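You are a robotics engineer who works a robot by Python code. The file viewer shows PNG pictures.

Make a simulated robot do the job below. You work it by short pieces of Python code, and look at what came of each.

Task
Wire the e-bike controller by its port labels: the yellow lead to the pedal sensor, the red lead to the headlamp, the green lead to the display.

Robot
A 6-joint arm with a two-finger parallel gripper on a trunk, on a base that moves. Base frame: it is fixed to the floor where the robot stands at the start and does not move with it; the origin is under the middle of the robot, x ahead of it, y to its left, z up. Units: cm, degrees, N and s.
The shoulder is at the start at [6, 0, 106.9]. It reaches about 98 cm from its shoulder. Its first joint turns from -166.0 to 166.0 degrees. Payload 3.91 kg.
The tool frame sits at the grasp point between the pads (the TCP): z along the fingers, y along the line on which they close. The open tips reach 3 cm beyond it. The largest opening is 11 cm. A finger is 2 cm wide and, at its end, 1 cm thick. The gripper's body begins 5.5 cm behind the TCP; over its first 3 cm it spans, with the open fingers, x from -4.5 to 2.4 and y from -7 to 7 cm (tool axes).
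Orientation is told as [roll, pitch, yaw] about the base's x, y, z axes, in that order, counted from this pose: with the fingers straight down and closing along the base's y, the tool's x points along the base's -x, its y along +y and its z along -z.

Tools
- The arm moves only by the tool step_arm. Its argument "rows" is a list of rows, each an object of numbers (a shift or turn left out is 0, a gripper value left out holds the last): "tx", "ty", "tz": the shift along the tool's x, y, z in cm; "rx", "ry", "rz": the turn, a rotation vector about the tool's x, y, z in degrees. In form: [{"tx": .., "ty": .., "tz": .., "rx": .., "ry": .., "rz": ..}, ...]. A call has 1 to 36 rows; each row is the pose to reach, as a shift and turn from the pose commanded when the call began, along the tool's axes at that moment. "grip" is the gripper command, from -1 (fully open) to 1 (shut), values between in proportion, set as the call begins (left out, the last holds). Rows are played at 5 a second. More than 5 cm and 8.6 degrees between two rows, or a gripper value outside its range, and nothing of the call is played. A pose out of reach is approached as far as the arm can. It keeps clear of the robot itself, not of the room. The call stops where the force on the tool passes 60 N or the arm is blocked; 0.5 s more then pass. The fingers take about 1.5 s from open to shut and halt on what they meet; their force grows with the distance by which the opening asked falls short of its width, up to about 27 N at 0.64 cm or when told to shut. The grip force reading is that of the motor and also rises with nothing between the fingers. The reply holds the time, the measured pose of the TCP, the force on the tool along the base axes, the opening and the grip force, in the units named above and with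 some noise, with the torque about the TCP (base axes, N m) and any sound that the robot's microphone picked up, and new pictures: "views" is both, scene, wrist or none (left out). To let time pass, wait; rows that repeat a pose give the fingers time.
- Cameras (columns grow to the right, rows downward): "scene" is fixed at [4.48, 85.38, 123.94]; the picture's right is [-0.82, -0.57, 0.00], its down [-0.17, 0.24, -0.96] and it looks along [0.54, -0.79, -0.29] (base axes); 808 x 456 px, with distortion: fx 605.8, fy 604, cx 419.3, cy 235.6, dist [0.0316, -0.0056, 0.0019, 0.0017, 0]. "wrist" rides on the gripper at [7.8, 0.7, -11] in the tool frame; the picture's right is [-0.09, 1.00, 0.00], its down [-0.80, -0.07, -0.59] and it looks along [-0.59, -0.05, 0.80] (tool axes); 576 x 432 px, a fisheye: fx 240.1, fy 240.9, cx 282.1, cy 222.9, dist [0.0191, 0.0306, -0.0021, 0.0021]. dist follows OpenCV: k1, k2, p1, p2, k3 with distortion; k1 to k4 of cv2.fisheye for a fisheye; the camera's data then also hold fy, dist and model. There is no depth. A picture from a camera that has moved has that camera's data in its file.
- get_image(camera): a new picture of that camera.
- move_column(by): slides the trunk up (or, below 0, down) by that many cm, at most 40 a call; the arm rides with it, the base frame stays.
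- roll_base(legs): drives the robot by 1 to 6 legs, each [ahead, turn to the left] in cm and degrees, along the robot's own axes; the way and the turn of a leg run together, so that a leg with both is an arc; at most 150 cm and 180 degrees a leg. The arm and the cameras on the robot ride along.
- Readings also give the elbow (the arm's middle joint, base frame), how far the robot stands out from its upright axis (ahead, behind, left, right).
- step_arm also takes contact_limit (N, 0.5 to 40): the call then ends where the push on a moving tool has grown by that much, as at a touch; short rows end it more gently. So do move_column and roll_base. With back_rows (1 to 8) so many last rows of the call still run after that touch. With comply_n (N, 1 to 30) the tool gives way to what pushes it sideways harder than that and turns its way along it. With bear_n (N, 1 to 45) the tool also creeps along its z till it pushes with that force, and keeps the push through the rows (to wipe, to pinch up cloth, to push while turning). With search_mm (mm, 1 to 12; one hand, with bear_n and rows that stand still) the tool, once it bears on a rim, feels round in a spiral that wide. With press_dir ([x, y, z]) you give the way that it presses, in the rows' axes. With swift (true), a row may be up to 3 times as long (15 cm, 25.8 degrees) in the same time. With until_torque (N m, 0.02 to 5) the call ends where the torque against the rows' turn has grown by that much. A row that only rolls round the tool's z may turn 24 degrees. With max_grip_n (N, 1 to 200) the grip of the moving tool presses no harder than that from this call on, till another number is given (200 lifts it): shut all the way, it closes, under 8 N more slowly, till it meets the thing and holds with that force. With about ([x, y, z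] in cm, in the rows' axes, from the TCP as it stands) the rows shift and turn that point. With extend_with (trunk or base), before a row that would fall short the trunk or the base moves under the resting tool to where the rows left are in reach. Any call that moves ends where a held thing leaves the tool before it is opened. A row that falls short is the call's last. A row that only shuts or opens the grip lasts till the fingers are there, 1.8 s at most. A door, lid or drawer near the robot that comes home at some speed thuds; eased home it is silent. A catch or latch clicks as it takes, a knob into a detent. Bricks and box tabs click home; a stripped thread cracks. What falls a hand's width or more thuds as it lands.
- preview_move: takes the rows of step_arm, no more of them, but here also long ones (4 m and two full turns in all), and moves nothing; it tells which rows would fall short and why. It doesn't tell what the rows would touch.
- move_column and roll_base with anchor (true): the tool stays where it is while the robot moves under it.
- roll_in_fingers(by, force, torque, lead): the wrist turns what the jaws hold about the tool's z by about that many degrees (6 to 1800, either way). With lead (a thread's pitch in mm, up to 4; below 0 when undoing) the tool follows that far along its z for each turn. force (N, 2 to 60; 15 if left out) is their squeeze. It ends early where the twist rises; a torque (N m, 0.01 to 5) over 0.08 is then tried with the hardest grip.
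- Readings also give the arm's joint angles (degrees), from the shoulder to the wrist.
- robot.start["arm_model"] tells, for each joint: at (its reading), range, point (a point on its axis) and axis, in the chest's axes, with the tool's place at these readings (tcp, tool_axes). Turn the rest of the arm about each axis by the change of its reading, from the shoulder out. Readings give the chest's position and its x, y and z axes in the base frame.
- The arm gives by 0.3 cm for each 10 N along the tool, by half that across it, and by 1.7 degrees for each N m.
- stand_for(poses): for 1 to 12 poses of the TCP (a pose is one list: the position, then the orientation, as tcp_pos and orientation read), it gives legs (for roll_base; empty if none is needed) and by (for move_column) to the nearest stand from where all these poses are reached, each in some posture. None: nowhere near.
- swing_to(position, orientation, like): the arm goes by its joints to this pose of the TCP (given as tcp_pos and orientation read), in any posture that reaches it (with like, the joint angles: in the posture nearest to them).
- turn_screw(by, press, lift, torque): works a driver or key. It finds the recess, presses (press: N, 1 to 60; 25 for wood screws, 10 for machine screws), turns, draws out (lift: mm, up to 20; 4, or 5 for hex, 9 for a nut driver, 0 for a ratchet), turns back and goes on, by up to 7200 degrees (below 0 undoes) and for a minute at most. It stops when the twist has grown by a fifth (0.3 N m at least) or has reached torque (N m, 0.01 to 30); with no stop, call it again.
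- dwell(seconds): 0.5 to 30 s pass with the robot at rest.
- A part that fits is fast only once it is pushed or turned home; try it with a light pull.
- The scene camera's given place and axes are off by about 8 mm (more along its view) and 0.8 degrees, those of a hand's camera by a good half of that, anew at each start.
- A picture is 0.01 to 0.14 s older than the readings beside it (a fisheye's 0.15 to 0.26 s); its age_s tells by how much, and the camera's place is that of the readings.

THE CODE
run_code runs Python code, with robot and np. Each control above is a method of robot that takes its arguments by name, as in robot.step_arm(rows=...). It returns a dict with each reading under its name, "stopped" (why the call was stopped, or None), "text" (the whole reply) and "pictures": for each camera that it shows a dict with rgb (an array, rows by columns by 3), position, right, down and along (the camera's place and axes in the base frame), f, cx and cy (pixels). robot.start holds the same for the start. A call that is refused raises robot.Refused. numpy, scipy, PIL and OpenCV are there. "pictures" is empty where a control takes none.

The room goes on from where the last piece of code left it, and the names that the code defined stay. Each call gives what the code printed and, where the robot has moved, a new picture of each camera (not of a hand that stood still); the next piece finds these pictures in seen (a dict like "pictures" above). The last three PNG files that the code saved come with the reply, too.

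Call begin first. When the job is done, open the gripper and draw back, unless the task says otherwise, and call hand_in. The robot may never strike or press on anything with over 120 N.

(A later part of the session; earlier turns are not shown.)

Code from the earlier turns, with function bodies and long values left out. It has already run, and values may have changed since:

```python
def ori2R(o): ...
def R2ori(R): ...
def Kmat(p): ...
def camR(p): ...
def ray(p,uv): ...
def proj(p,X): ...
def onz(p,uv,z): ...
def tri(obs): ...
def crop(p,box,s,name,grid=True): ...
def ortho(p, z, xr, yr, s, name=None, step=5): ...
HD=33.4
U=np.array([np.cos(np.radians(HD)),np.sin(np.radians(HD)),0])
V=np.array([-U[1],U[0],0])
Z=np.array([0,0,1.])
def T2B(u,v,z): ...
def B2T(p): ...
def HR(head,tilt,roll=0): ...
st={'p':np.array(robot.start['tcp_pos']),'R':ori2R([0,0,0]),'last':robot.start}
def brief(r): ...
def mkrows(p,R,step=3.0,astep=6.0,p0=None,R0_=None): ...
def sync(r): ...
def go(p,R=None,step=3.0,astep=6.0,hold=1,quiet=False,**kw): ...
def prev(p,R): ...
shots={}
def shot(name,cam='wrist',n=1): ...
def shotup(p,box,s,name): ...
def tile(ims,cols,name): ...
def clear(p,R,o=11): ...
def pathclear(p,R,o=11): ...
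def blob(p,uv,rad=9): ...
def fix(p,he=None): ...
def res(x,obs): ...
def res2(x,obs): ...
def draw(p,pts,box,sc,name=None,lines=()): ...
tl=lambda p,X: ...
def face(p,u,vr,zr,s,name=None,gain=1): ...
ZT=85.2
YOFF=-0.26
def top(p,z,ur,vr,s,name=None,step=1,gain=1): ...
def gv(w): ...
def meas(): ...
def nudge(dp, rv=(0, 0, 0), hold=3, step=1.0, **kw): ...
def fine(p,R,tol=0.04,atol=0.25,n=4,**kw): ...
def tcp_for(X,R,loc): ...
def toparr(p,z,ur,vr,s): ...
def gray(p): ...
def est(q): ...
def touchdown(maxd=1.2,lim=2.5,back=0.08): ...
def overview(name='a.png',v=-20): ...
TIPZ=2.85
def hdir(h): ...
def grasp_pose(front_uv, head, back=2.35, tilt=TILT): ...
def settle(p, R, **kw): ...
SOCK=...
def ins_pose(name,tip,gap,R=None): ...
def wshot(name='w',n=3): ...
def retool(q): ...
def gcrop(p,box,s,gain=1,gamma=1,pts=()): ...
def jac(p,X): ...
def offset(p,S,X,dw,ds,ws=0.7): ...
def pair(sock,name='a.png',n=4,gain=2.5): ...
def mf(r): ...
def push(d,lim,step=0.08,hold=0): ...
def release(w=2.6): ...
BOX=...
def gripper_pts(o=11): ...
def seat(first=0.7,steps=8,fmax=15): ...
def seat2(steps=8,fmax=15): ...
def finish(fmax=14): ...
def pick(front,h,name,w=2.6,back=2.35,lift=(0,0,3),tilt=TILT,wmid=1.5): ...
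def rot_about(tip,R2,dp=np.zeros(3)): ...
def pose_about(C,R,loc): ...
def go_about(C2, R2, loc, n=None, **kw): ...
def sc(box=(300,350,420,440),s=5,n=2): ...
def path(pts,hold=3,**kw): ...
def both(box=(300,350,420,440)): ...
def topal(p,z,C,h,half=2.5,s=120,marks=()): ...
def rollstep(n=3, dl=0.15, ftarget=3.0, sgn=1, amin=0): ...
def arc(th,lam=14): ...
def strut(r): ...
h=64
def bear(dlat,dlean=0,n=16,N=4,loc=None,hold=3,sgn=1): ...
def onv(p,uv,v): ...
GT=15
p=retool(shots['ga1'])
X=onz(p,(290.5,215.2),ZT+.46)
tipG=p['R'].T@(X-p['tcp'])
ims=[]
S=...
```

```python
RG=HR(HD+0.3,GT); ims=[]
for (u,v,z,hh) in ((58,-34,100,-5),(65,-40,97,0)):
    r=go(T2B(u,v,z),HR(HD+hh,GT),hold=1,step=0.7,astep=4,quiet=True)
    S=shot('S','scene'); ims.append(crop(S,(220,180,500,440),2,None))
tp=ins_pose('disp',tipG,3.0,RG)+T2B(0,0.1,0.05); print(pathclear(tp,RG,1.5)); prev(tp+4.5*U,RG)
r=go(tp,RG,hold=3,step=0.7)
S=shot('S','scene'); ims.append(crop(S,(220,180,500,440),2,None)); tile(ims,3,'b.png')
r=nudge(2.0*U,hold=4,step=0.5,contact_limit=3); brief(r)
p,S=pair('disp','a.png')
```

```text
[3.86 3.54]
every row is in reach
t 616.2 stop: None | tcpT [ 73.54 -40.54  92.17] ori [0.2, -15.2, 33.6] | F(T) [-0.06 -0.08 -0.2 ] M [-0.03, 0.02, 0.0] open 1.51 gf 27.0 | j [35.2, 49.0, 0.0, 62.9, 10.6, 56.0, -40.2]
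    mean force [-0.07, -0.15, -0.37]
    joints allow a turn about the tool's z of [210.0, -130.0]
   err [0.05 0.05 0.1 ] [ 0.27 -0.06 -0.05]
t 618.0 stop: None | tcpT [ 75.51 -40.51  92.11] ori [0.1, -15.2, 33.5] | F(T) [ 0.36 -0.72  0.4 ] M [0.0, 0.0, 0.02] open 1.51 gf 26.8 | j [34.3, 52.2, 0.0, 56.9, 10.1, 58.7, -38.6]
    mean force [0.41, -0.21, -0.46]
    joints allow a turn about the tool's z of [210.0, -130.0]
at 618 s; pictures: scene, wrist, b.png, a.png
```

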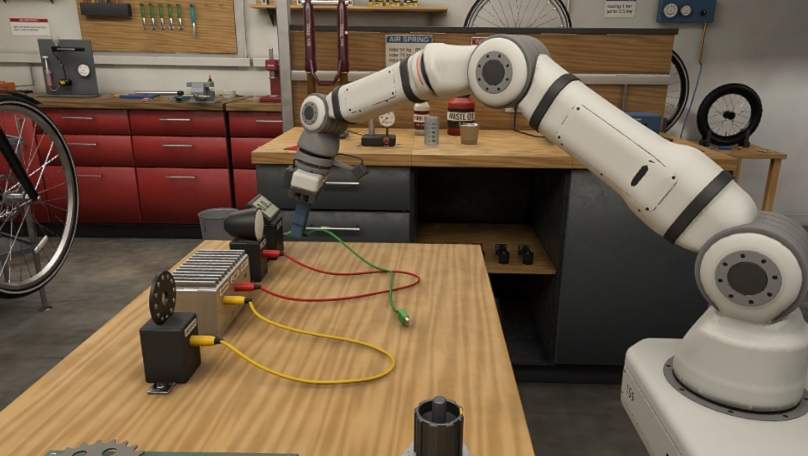

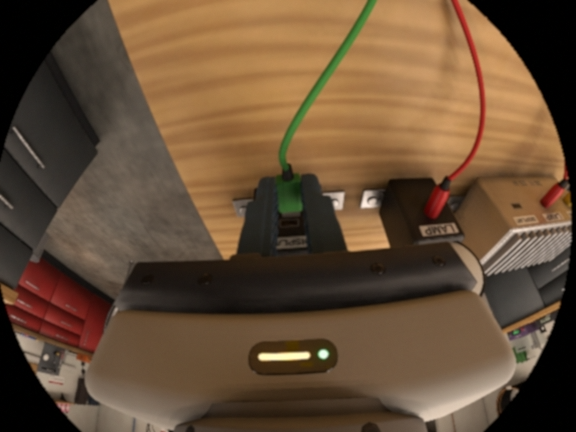

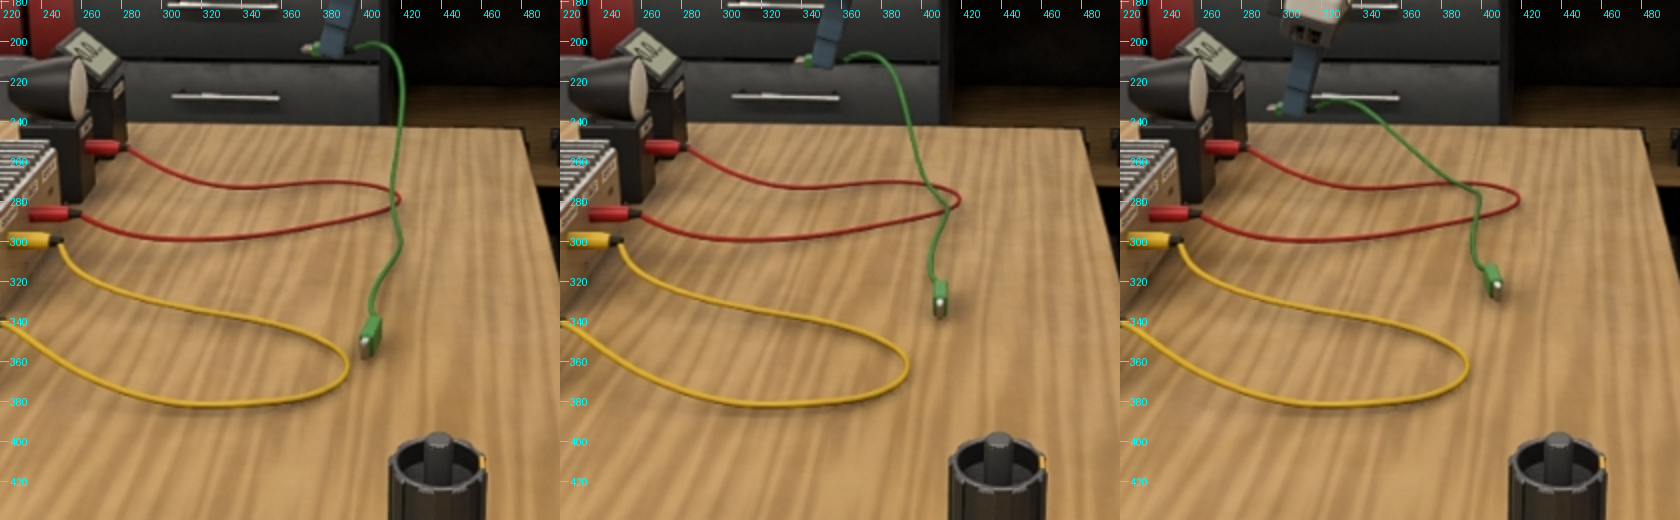

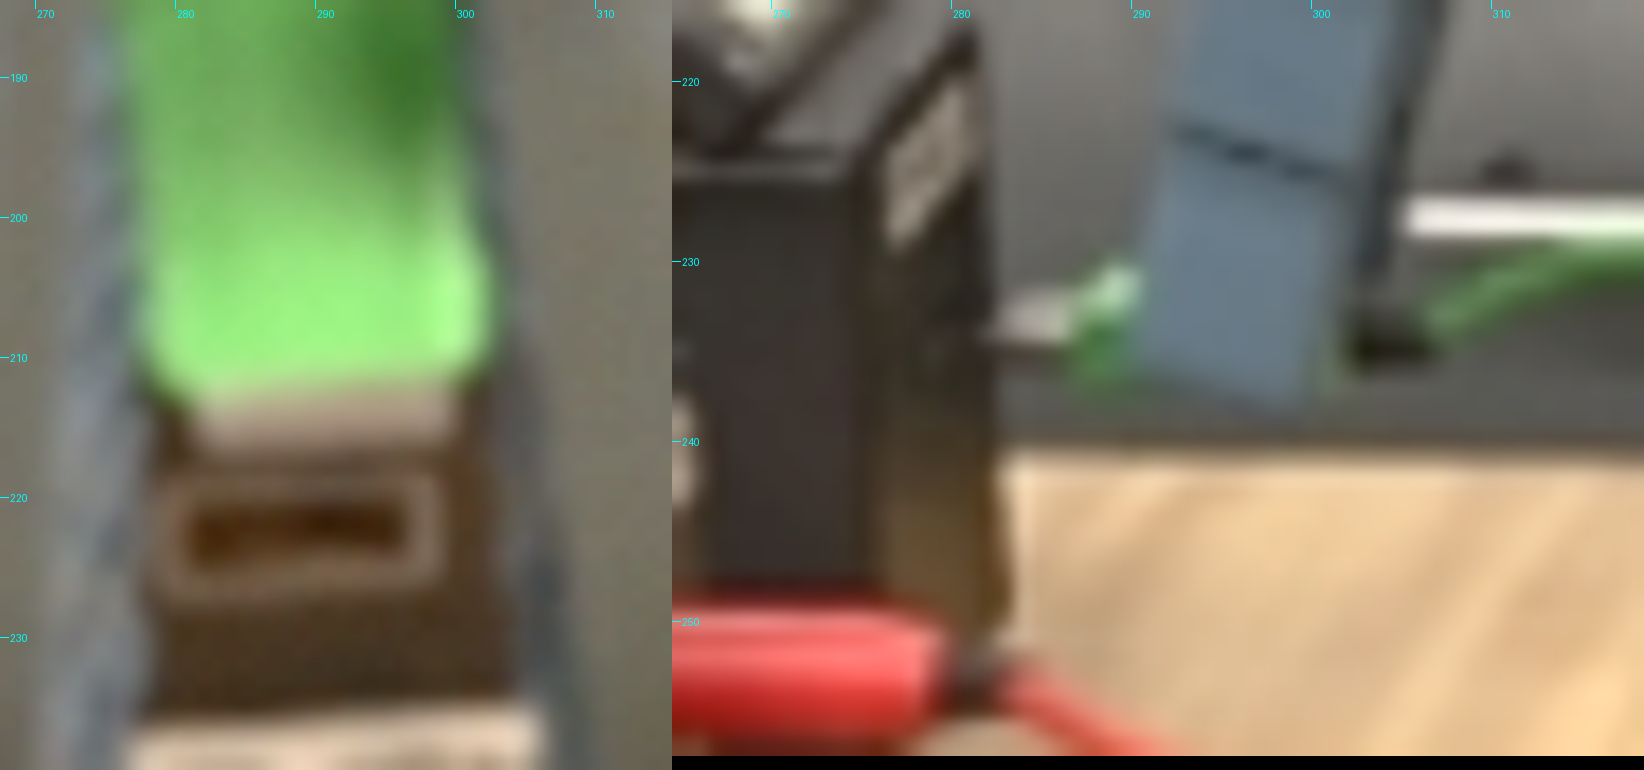

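```python
X=T2B(*SOCK['disp'])
d=offset(p,S,X,np.array((288.9,222.6))-(290.6,215.5),np.array((279.3,234.0))-(283.2,233.8))
r=nudge(T2B(d[0]-0.25,d[1],d[2]),hold=4,step=0.2)
p,S=pair('disp','a.png',n=6)
```

```text
socket - tip (u,v,z) [ 0.86 -0.18 -0.01] res [ 0.   -0.12 -0.25 -0.33]
at 620 s; pictures: scene, wrist, a.png
```

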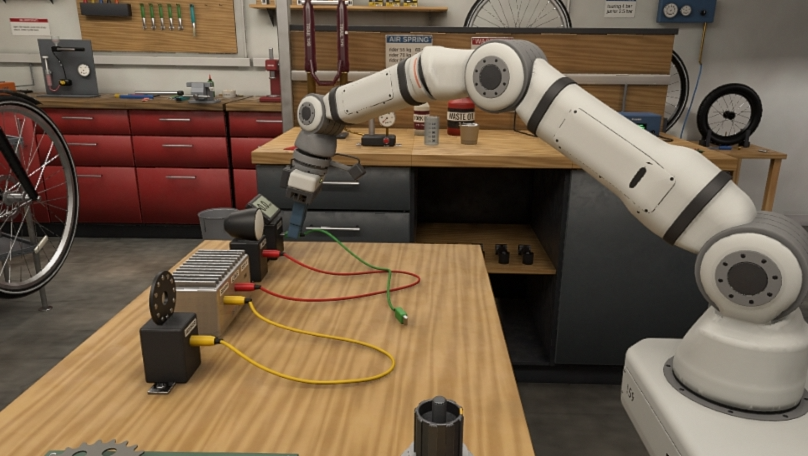

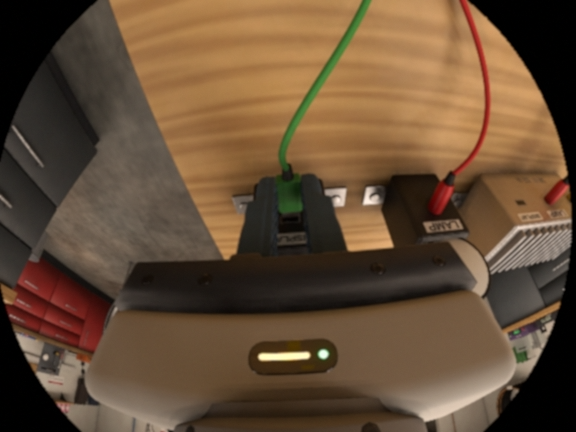

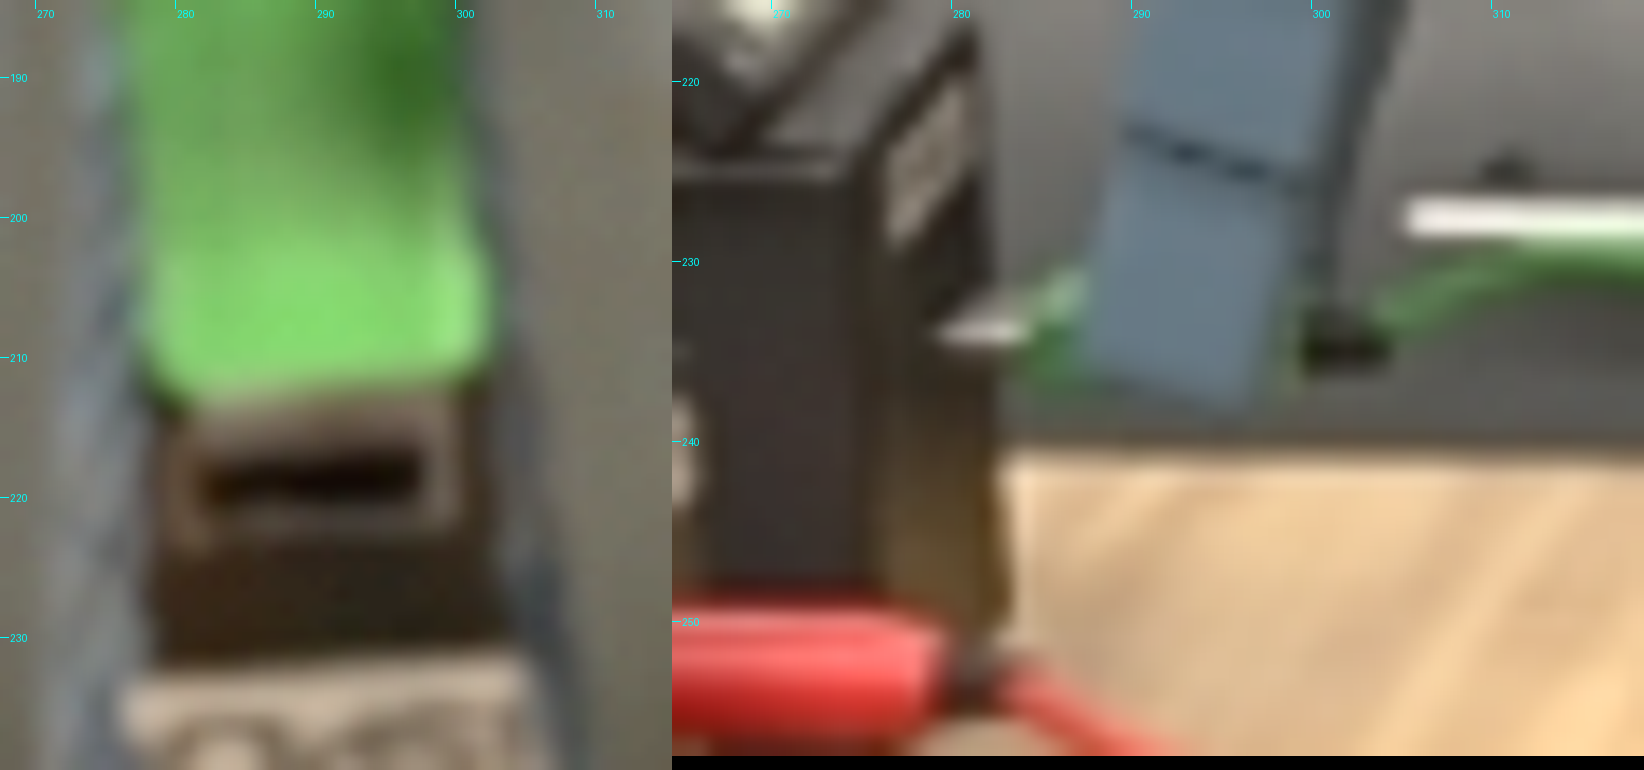

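```python
r=nudge(T2B(0.1,-0.08,0.0),hold=3)
p,S=pair('disp','b.png',n=6)
r=push(0.6,5)
p,S=pair('disp','a.png',n=6)
```

```text
t 621.8 stop: stopped in row 1: the force on the tool changed by as much as was asked; the commanded pose now lies on the row's line, as far along as the tool got | tcpT [ 76.24 -40.73  92.18] ori [0.1, -14.8, 33.6] | F(T) [-0.22  0.39  0.5 ] M [0.0, -0.03, -0.01] open 1.51 gf 27.0 | j [34.0, 53.7, 0.0, 53.9, 9.5, 60.4, -37.8]
    joints allow a turn about the tool's z of [210.0, -130.0]
    stopped in row 1 the force on the tool changed by as much as was asked; the commanded pose now lies on the row's line, as far along as the tool got
   err [-0.56  0.13  0.12] [-0.03  0.22 -0.07]
push 0.6 stopped tcp [ 76.16 -40.85  92.16] F [-0.55 -0.15  0.74] M [0.01, -0.04, -0.01] open 1.51 []
at 622 s; pictures: scene, wrist, b.png, a.png
```

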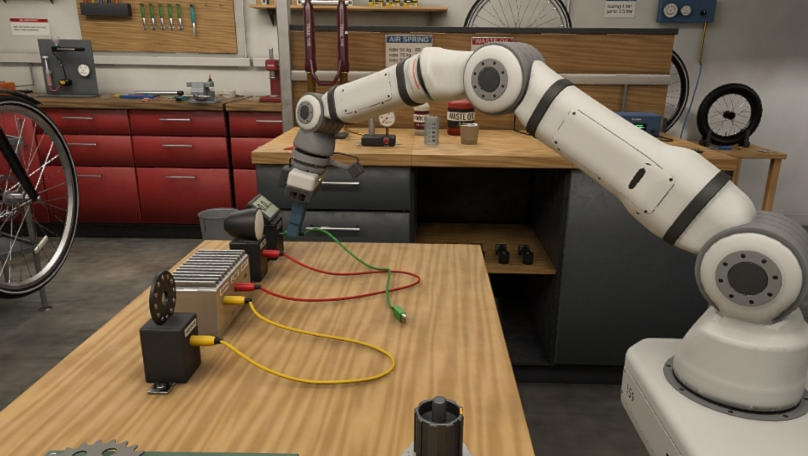

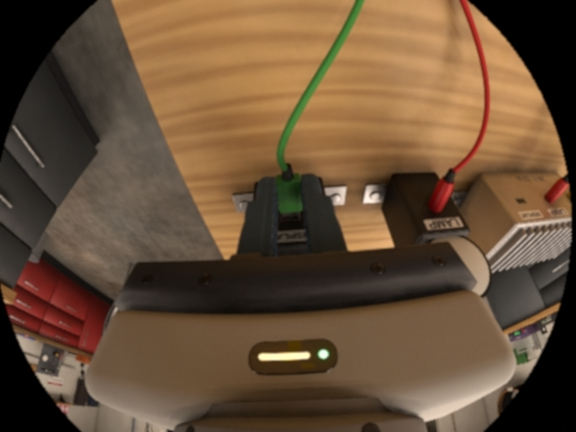

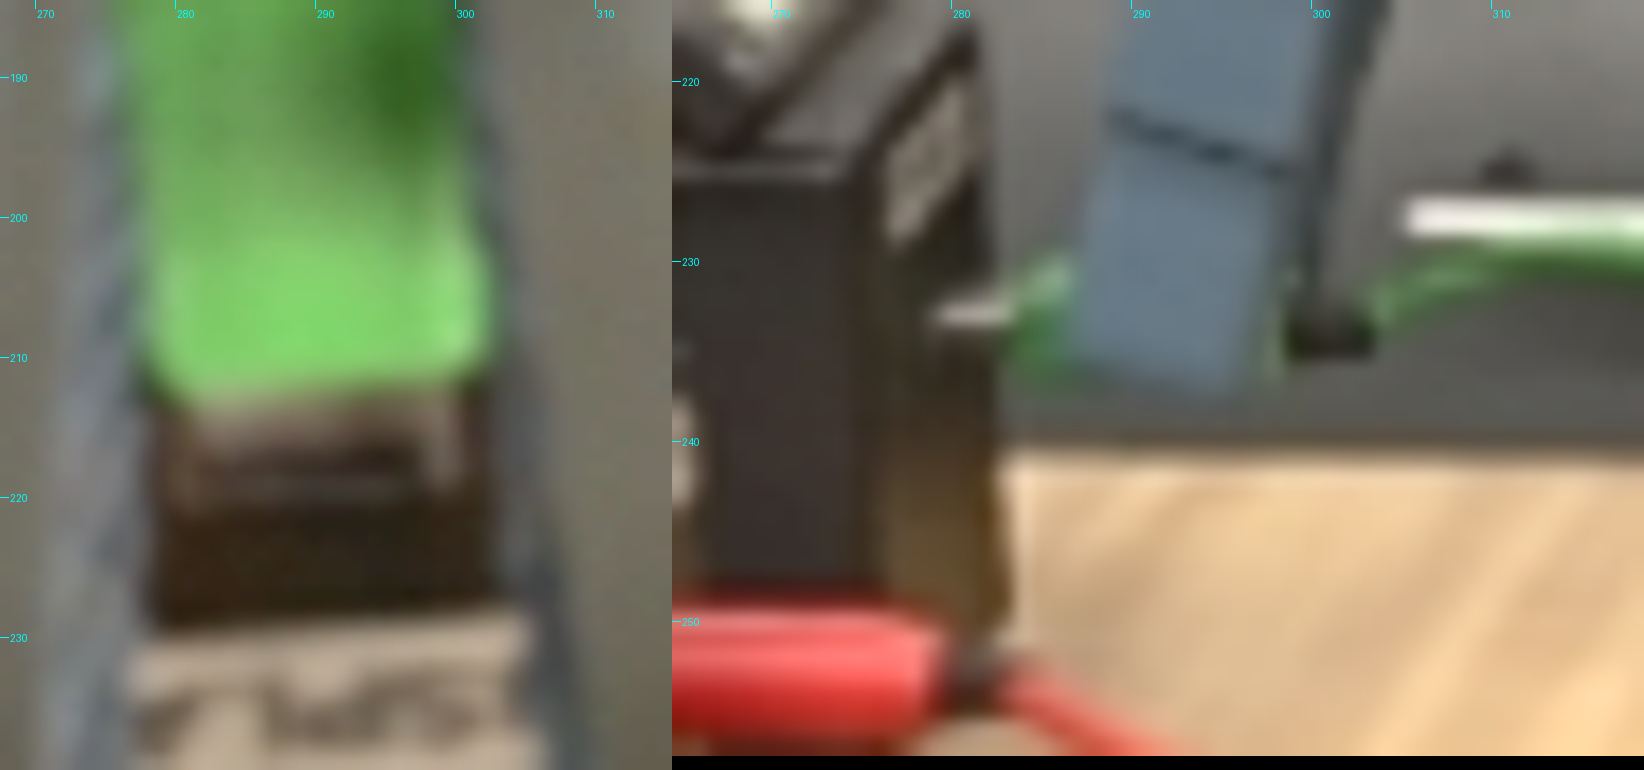

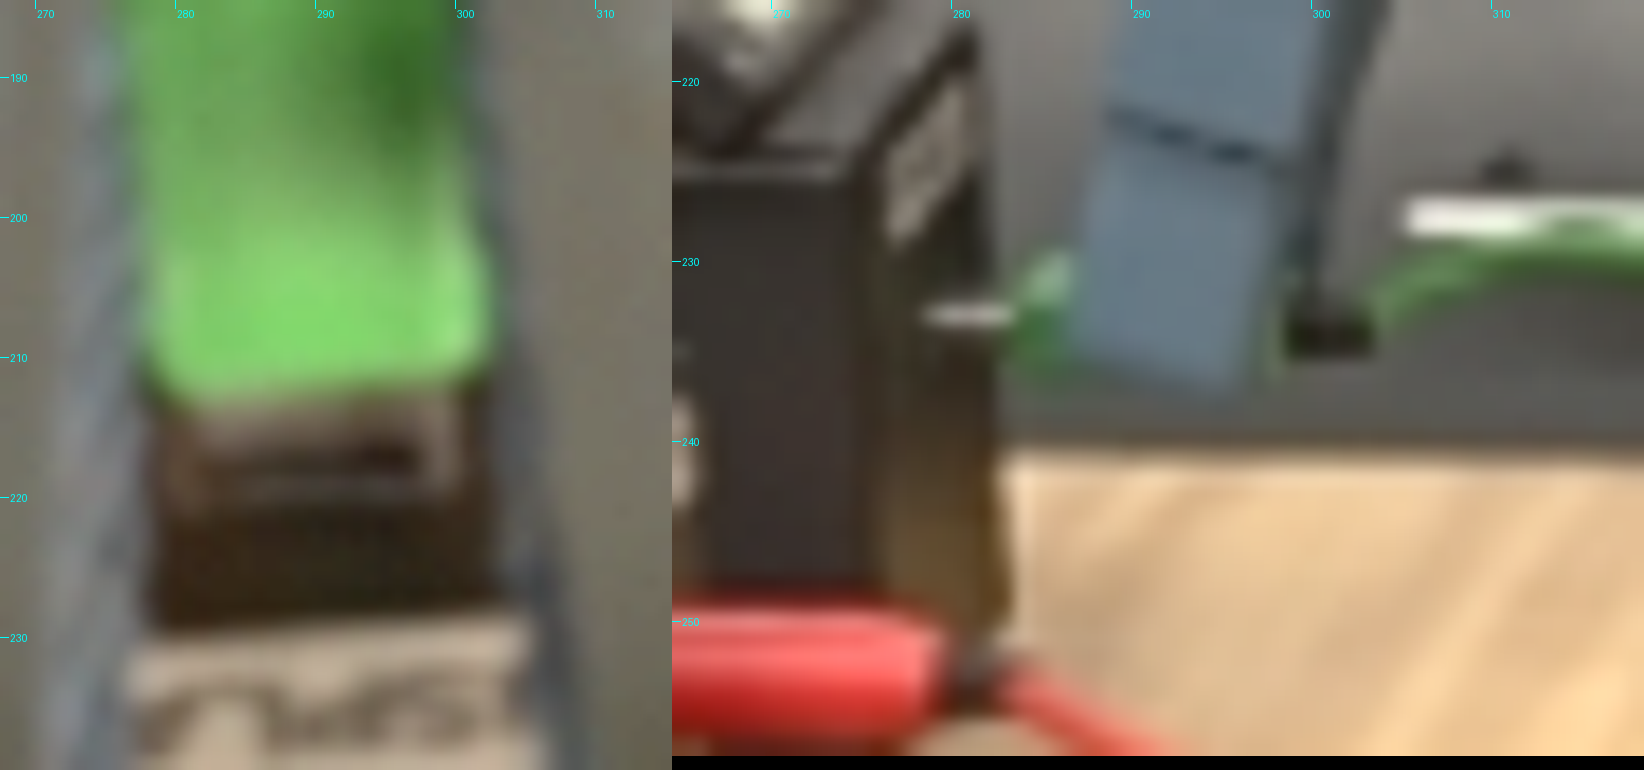

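```python
r=nudge(T2B(-0.15,-0.07,0.0),hold=3)
p,S=pair('disp','b.png',n=6)
r=push(0.6,5,step=0.05)
p,S=pair('disp','a.png',n=6)
```

```text
t 626.2 stop: stopped in row 12: the force on the tool changed by as much as was asked; the commanded pose now lies on the row's line, as far along as the tool got | tcpT [ 76.45 -40.84  92.19] ori [0.1, -14.8, 33.6] | F(T) [-1.45  0.71 -0.3 ] M [0.01, 0.05, 0.01] open 1.51 gf 26.4 | j [34.0, 54.4, 0.0, 52.6, 9.5, 61.1, -37.7]
    joints allow a turn about the tool's z of [210.0, -130.0]
    stopped in row 12 the force on the tool changed by as much as was asked; the commanded pose now lies on the row's line, as far along as the tool got
   err [-0.24  0.08  0.13] [-0.03  0.22 -0.07]
push 0.6 stopped tcp [ 76.45 -40.84  92.19] F [-0.89  0.55  0.25] M [0.02, 0.03, -0.04] open 1.51 []
at 627 s; pictures: scene, wrist, b.png, a.png
```

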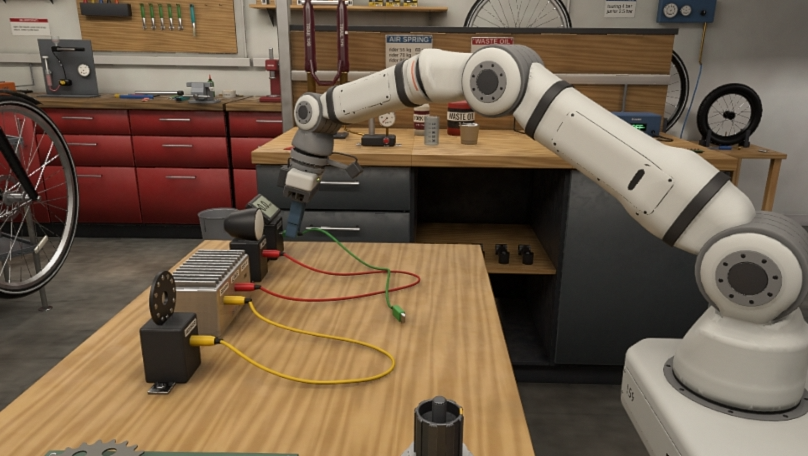

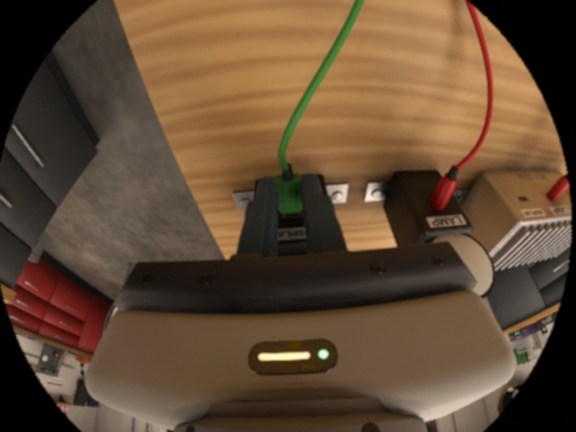

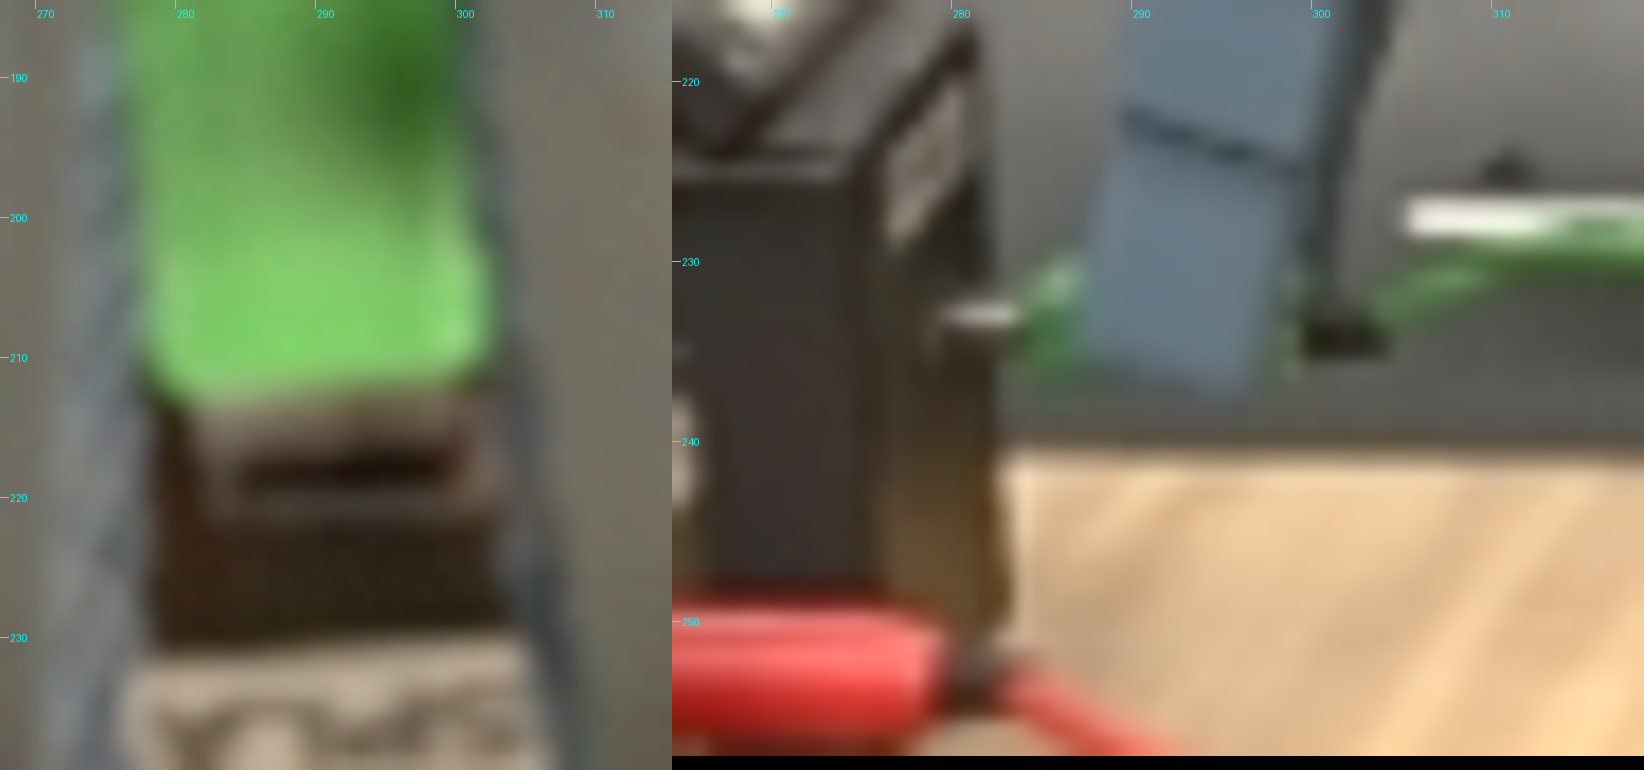

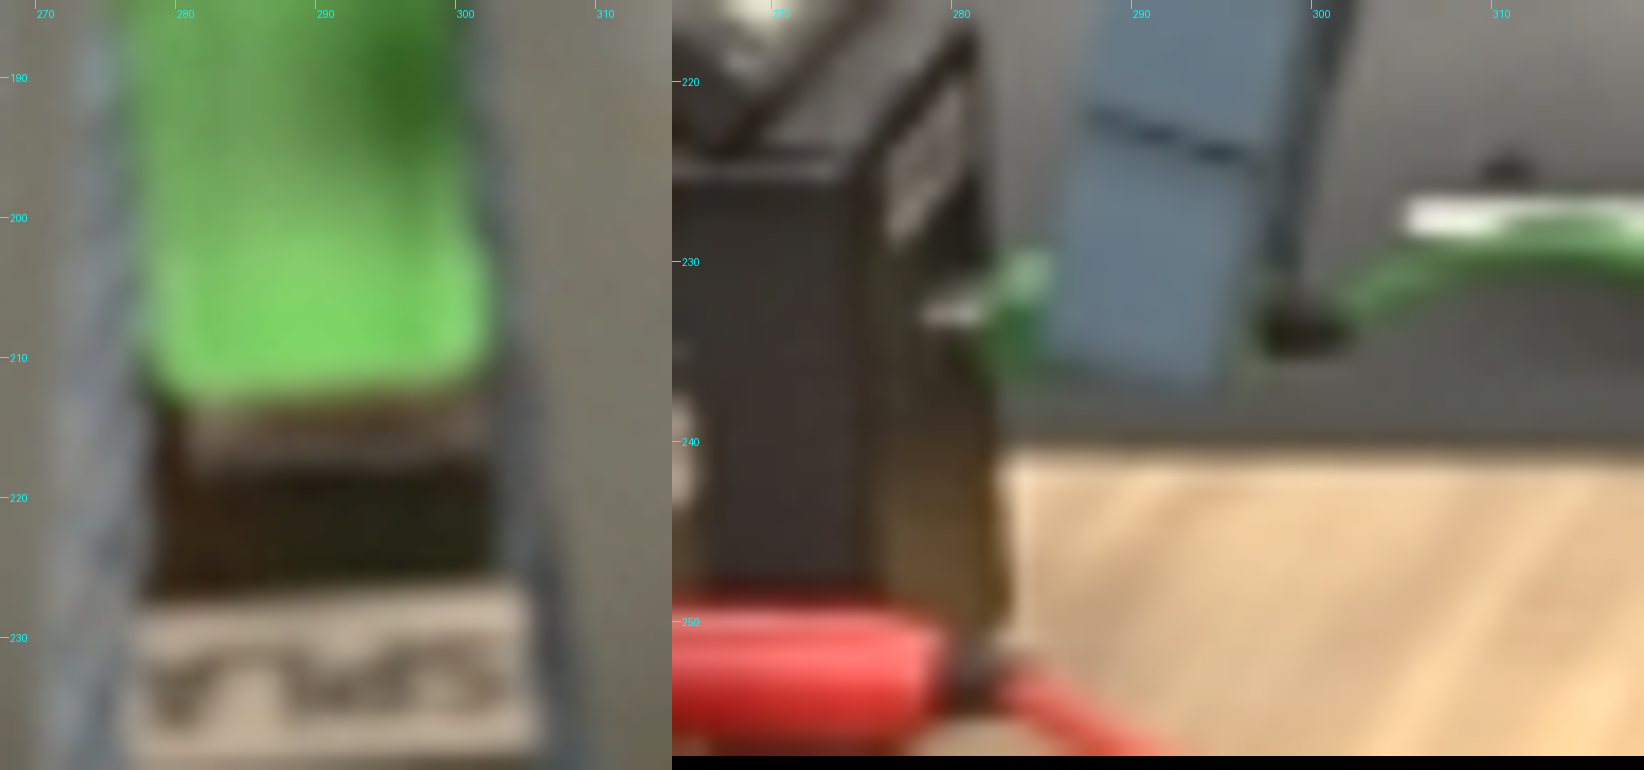

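```python
ok=seat2(6); print(ok)
p,S=pair('disp','a.png')
```

```text
push 0.25 free tcp [ 76.48 -40.82  92.22] F [-4.35 -1.74 -1.16] M [-0.12, 0.1, -0.05] open 1.51 []
push 0.25 free tcp [ 76.69 -40.83  92.21] F [-8.81  0.97 -1.15] M [-0.15, 0.26, 0.0] open 1.51 []
push 0.25 free tcp [ 76.76 -40.77  92.2 ] F [-12.21   1.86   1.27] M [-0.16, 0.26, 0.02] open 1.51 []
push 0.25 free tcp [ 76.96 -40.74  92.2 ] F [-9.41  0.68  1.13] M [-0.09, 0.22, 0.03] open 1.51 [('heard', 'snap')]
True
at 633 s; pictures: scene, wrist, a.png
```

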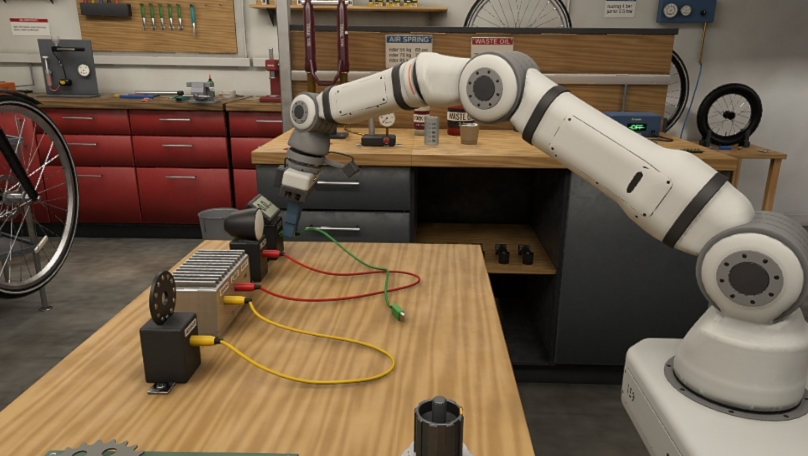

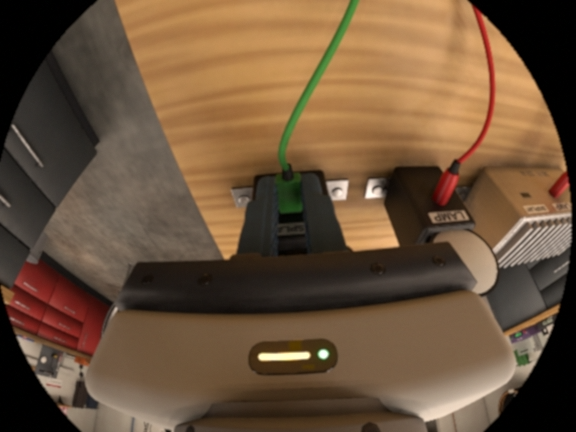

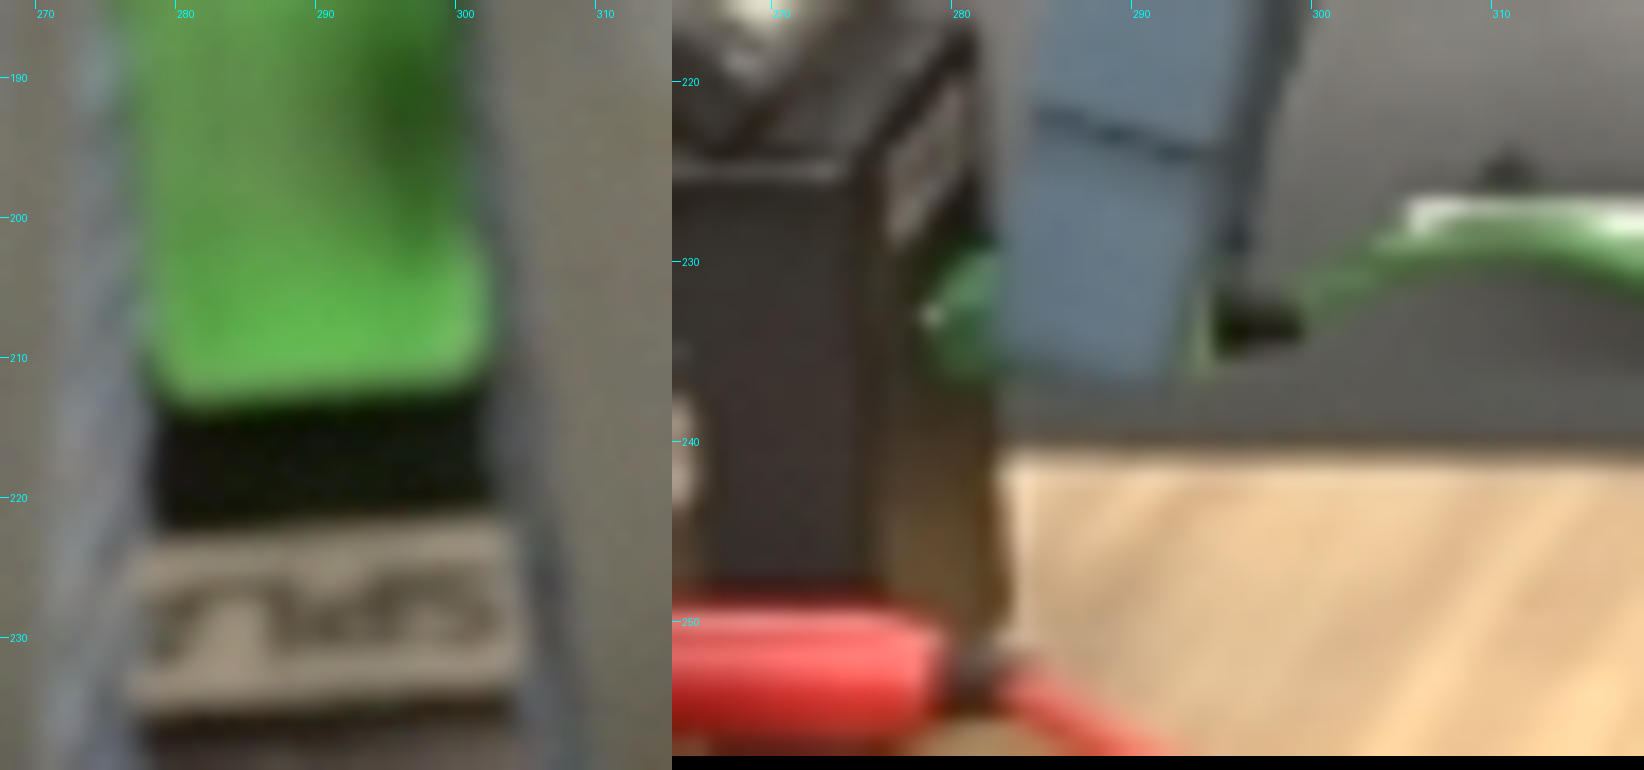

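```python
finish(16); release(2.9)
p,S=pair('disp','b.png')
BOX.append(((75,-41.9,88.5),(79.5,-40.1,90.2)))
r=go(T2B(66,-30,104),HR(HD+20,10),hold=0,step=2,quiet=True)
r=go(T2B(55,-13,100),HR(HD+110,0),hold=0,step=2,quiet=True)
r=go(T2B(53.5,-9,94),HR(HD+110,0),hold=4,step=1)
p=wshot('g2v',n=4); top(p,ZT+1.5,(48,62),(-21,-7),60,'a.png')
S=shot('S','scene',n=4); crop(S,(340,250,450,340),9,'c.png')
```

```text
push 0.15 free tcp [ 77.09 -40.8   92.17] F [-10.78   0.8    2.13] M [-0.09, 0.21, 0.03] open 1.51 []
push 0.15 free tcp [ 77.11 -40.81  92.19] F [-14.88   1.37   0.2 ] M [-0.12, 0.36, 0.04] open 1.51 []
push 0.15 free tcp [ 77.13 -40.8   92.2 ] F [-20.64   1.99   1.52] M [-0.22, 0.43, 0.04] open 1.51 []
push -0.15 free tcp [ 77.12 -40.8   92.19] F [-15.4    1.     1.13] M [-0.15, 0.3, 0.05] open 1.51 []
push -0.15 free tcp [ 77.12 -40.81  92.19] F [-13.28   3.15   0.23] M [-0.09, 0.3, 0.08] open 1.51 []
push -0.15 free tcp [ 77.09 -40.8   92.17] F [-7.42  0.48  0.5 ] M [-0.06, 0.18, 0.02] open 1.51 []
push -0.15 free tcp [ 77.08 -40.8   92.15] F [-2.54 -0.35  1.05] M [-0.02, 0.04, 0.01] open 1.51 []
push -0.15 free tcp [ 77.06 -40.79  92.14] F [ 2.48 -0.18  0.25] M [0.04, -0.03, 0.02] open 1.51 []
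pull 2.4777015587844367 gave 0.06
push 0.35 free tcp [ 77.09 -40.81  92.17] F [-8.16  1.4   0.72] M [-0.07, 0.18, 0.11] open 1.51 []
push -0.2 free tcp [ 77.08 -40.8   92.15] F [-5.32  0.81  2.35] M [-0.03, 0.09, 0.02] open 1.51 []
open 2.88 F [-0.26  0.05  0.58]
F [-0.06  0.39  0.44] None
t 657.9 stop: None | tcpT [53.5  -8.79 94.3 ] ori [0.3, -0.1, 143.2] | F(T) [-0.16 -0.61  0.2 ] M [0.06, 0.02, 0.0] open 2.88 gf 0.1 | j [10.5, 12.9, 0.0, 120.0, -0.1, 47.4, -120.1]
    mean force [-0.37, -0.09, 0.09]
    joints allow a turn about the tool's z of [290.0, -50.0]
   err [-0.    0.21  0.3 ] [-0.18  0.26 -0.2 ]
at 658 s; pictures: scene, wrist, b.png, a.png, c.png
```

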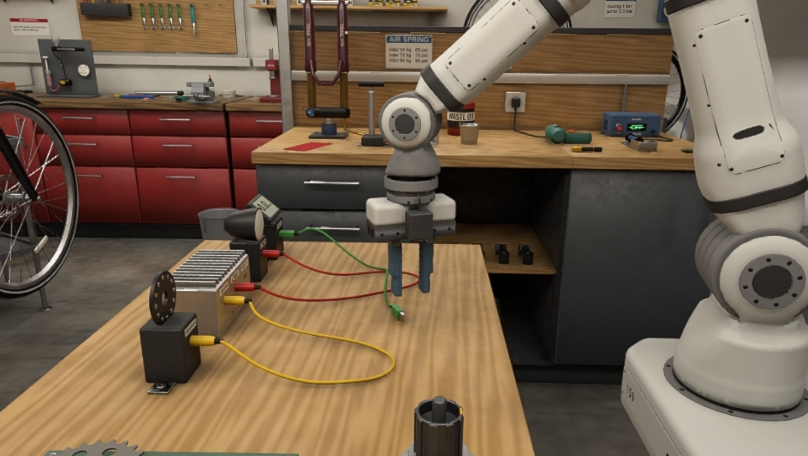

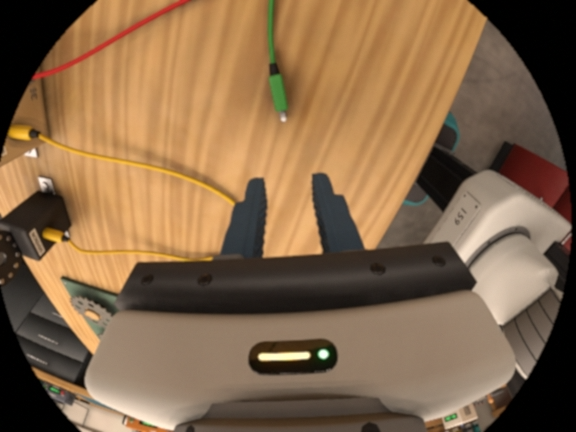

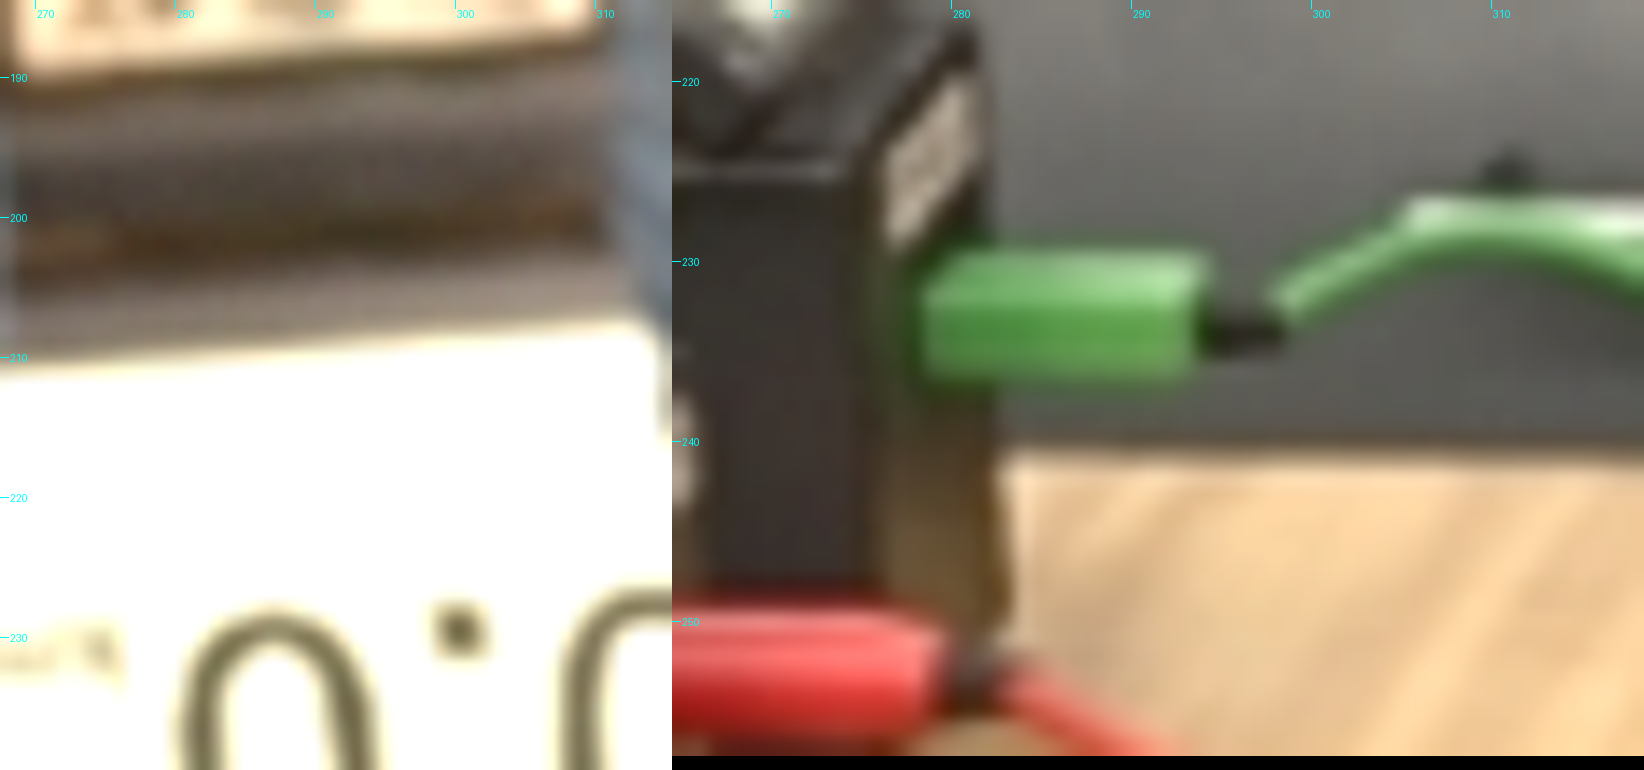

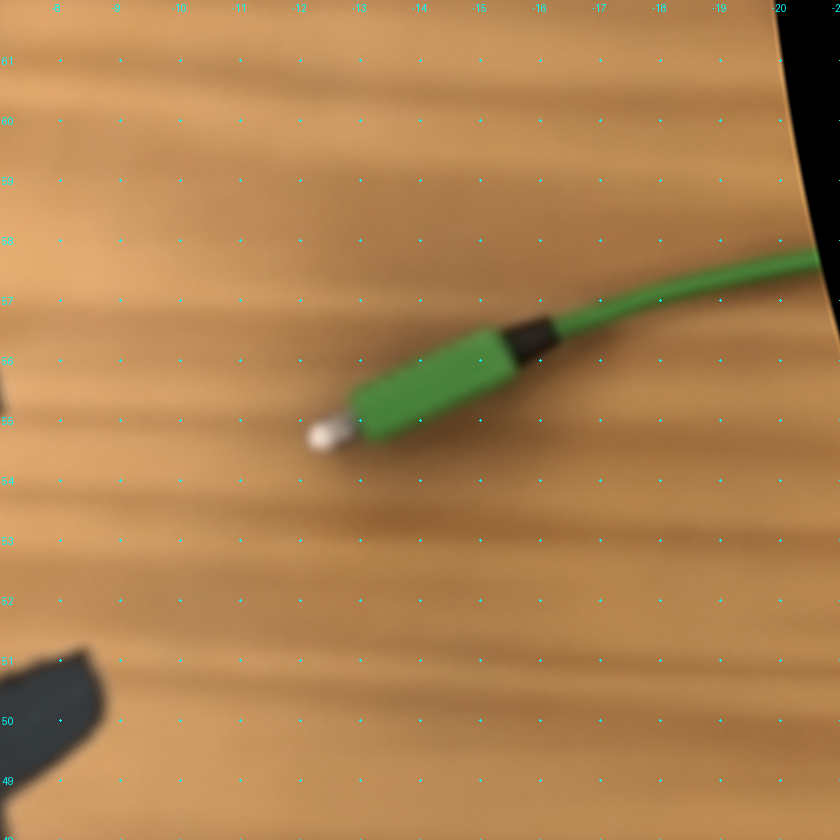

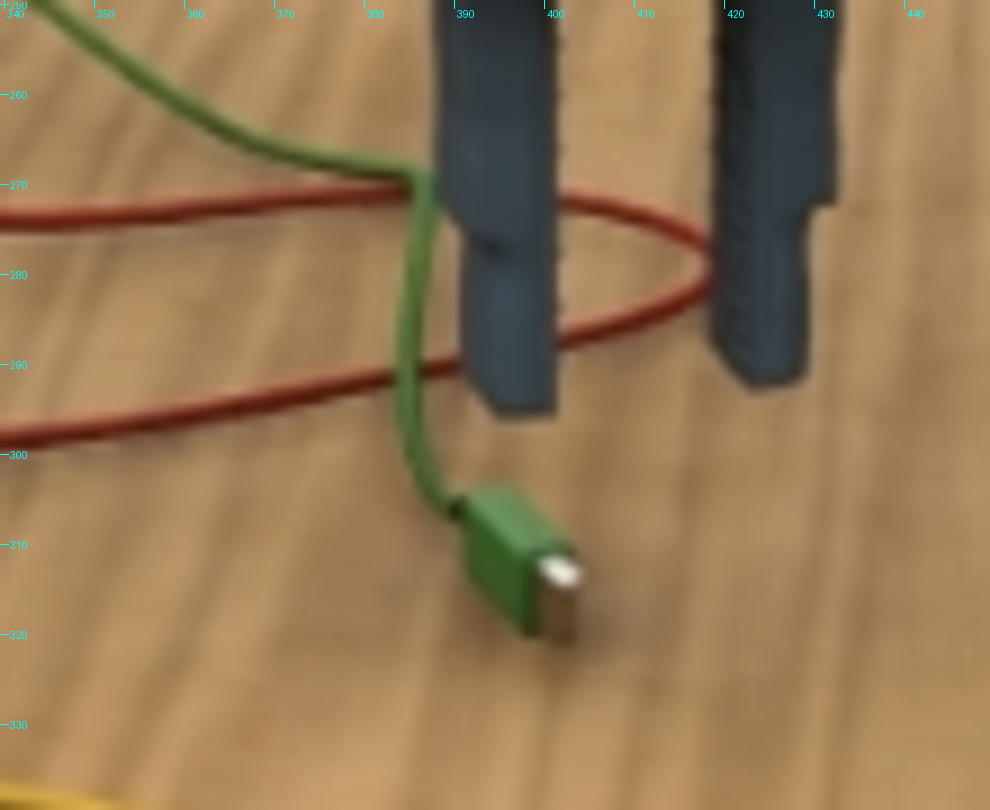

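```python
h=115.5; right=hdir(h+90)   # 'right' is now the rolling direction (to the left)
R=HR(HD+h,0,-10); loc=np.array([0,YOFF,TIPZ])
G=T2B(55.6,-14.2,ZT+2.5)-right*0.81
r=go(G+1.5*Z-R@loc,R,hold=1,grip=1,step=0.8,astep=3,quiet=True)
r=go(G-R@loc,R,hold=6,step=0.5)
p=wshot(n=4); Cc=tl(p,loc); print(B2T(Cc),B2T(st['p']+st['R']@loc))
tile([topal(p,ZT+1.5,Cc,h),crop(p,(240,140,340,230),6,None)],2,'a.png')
```

```text
t 662.0 stop: None | tcpT [ 55.72 -14.02  90.62] ori [-9.8, -0.3, 148.6] | F(T) [-0.53  0.47  0.3 ] M [0.03, -0.05, 0.02] open 0.03 gf 21.5 | j [19.6, 17.4, 0.0, 121.1, 12.2, 35.3, -144.2]
    mean force [0.24, 0.02, -0.13]
    joints allow a turn about the tool's z of [310.0, -20.0]
   err [0.06 0.16 0.16] [-0.02  0.36 -0.3 ]
[ 56.06 -13.77  87.76] [ 56.33 -13.85  87.7 ]
at 662 s; pictures: scene, wrist, a.png
```

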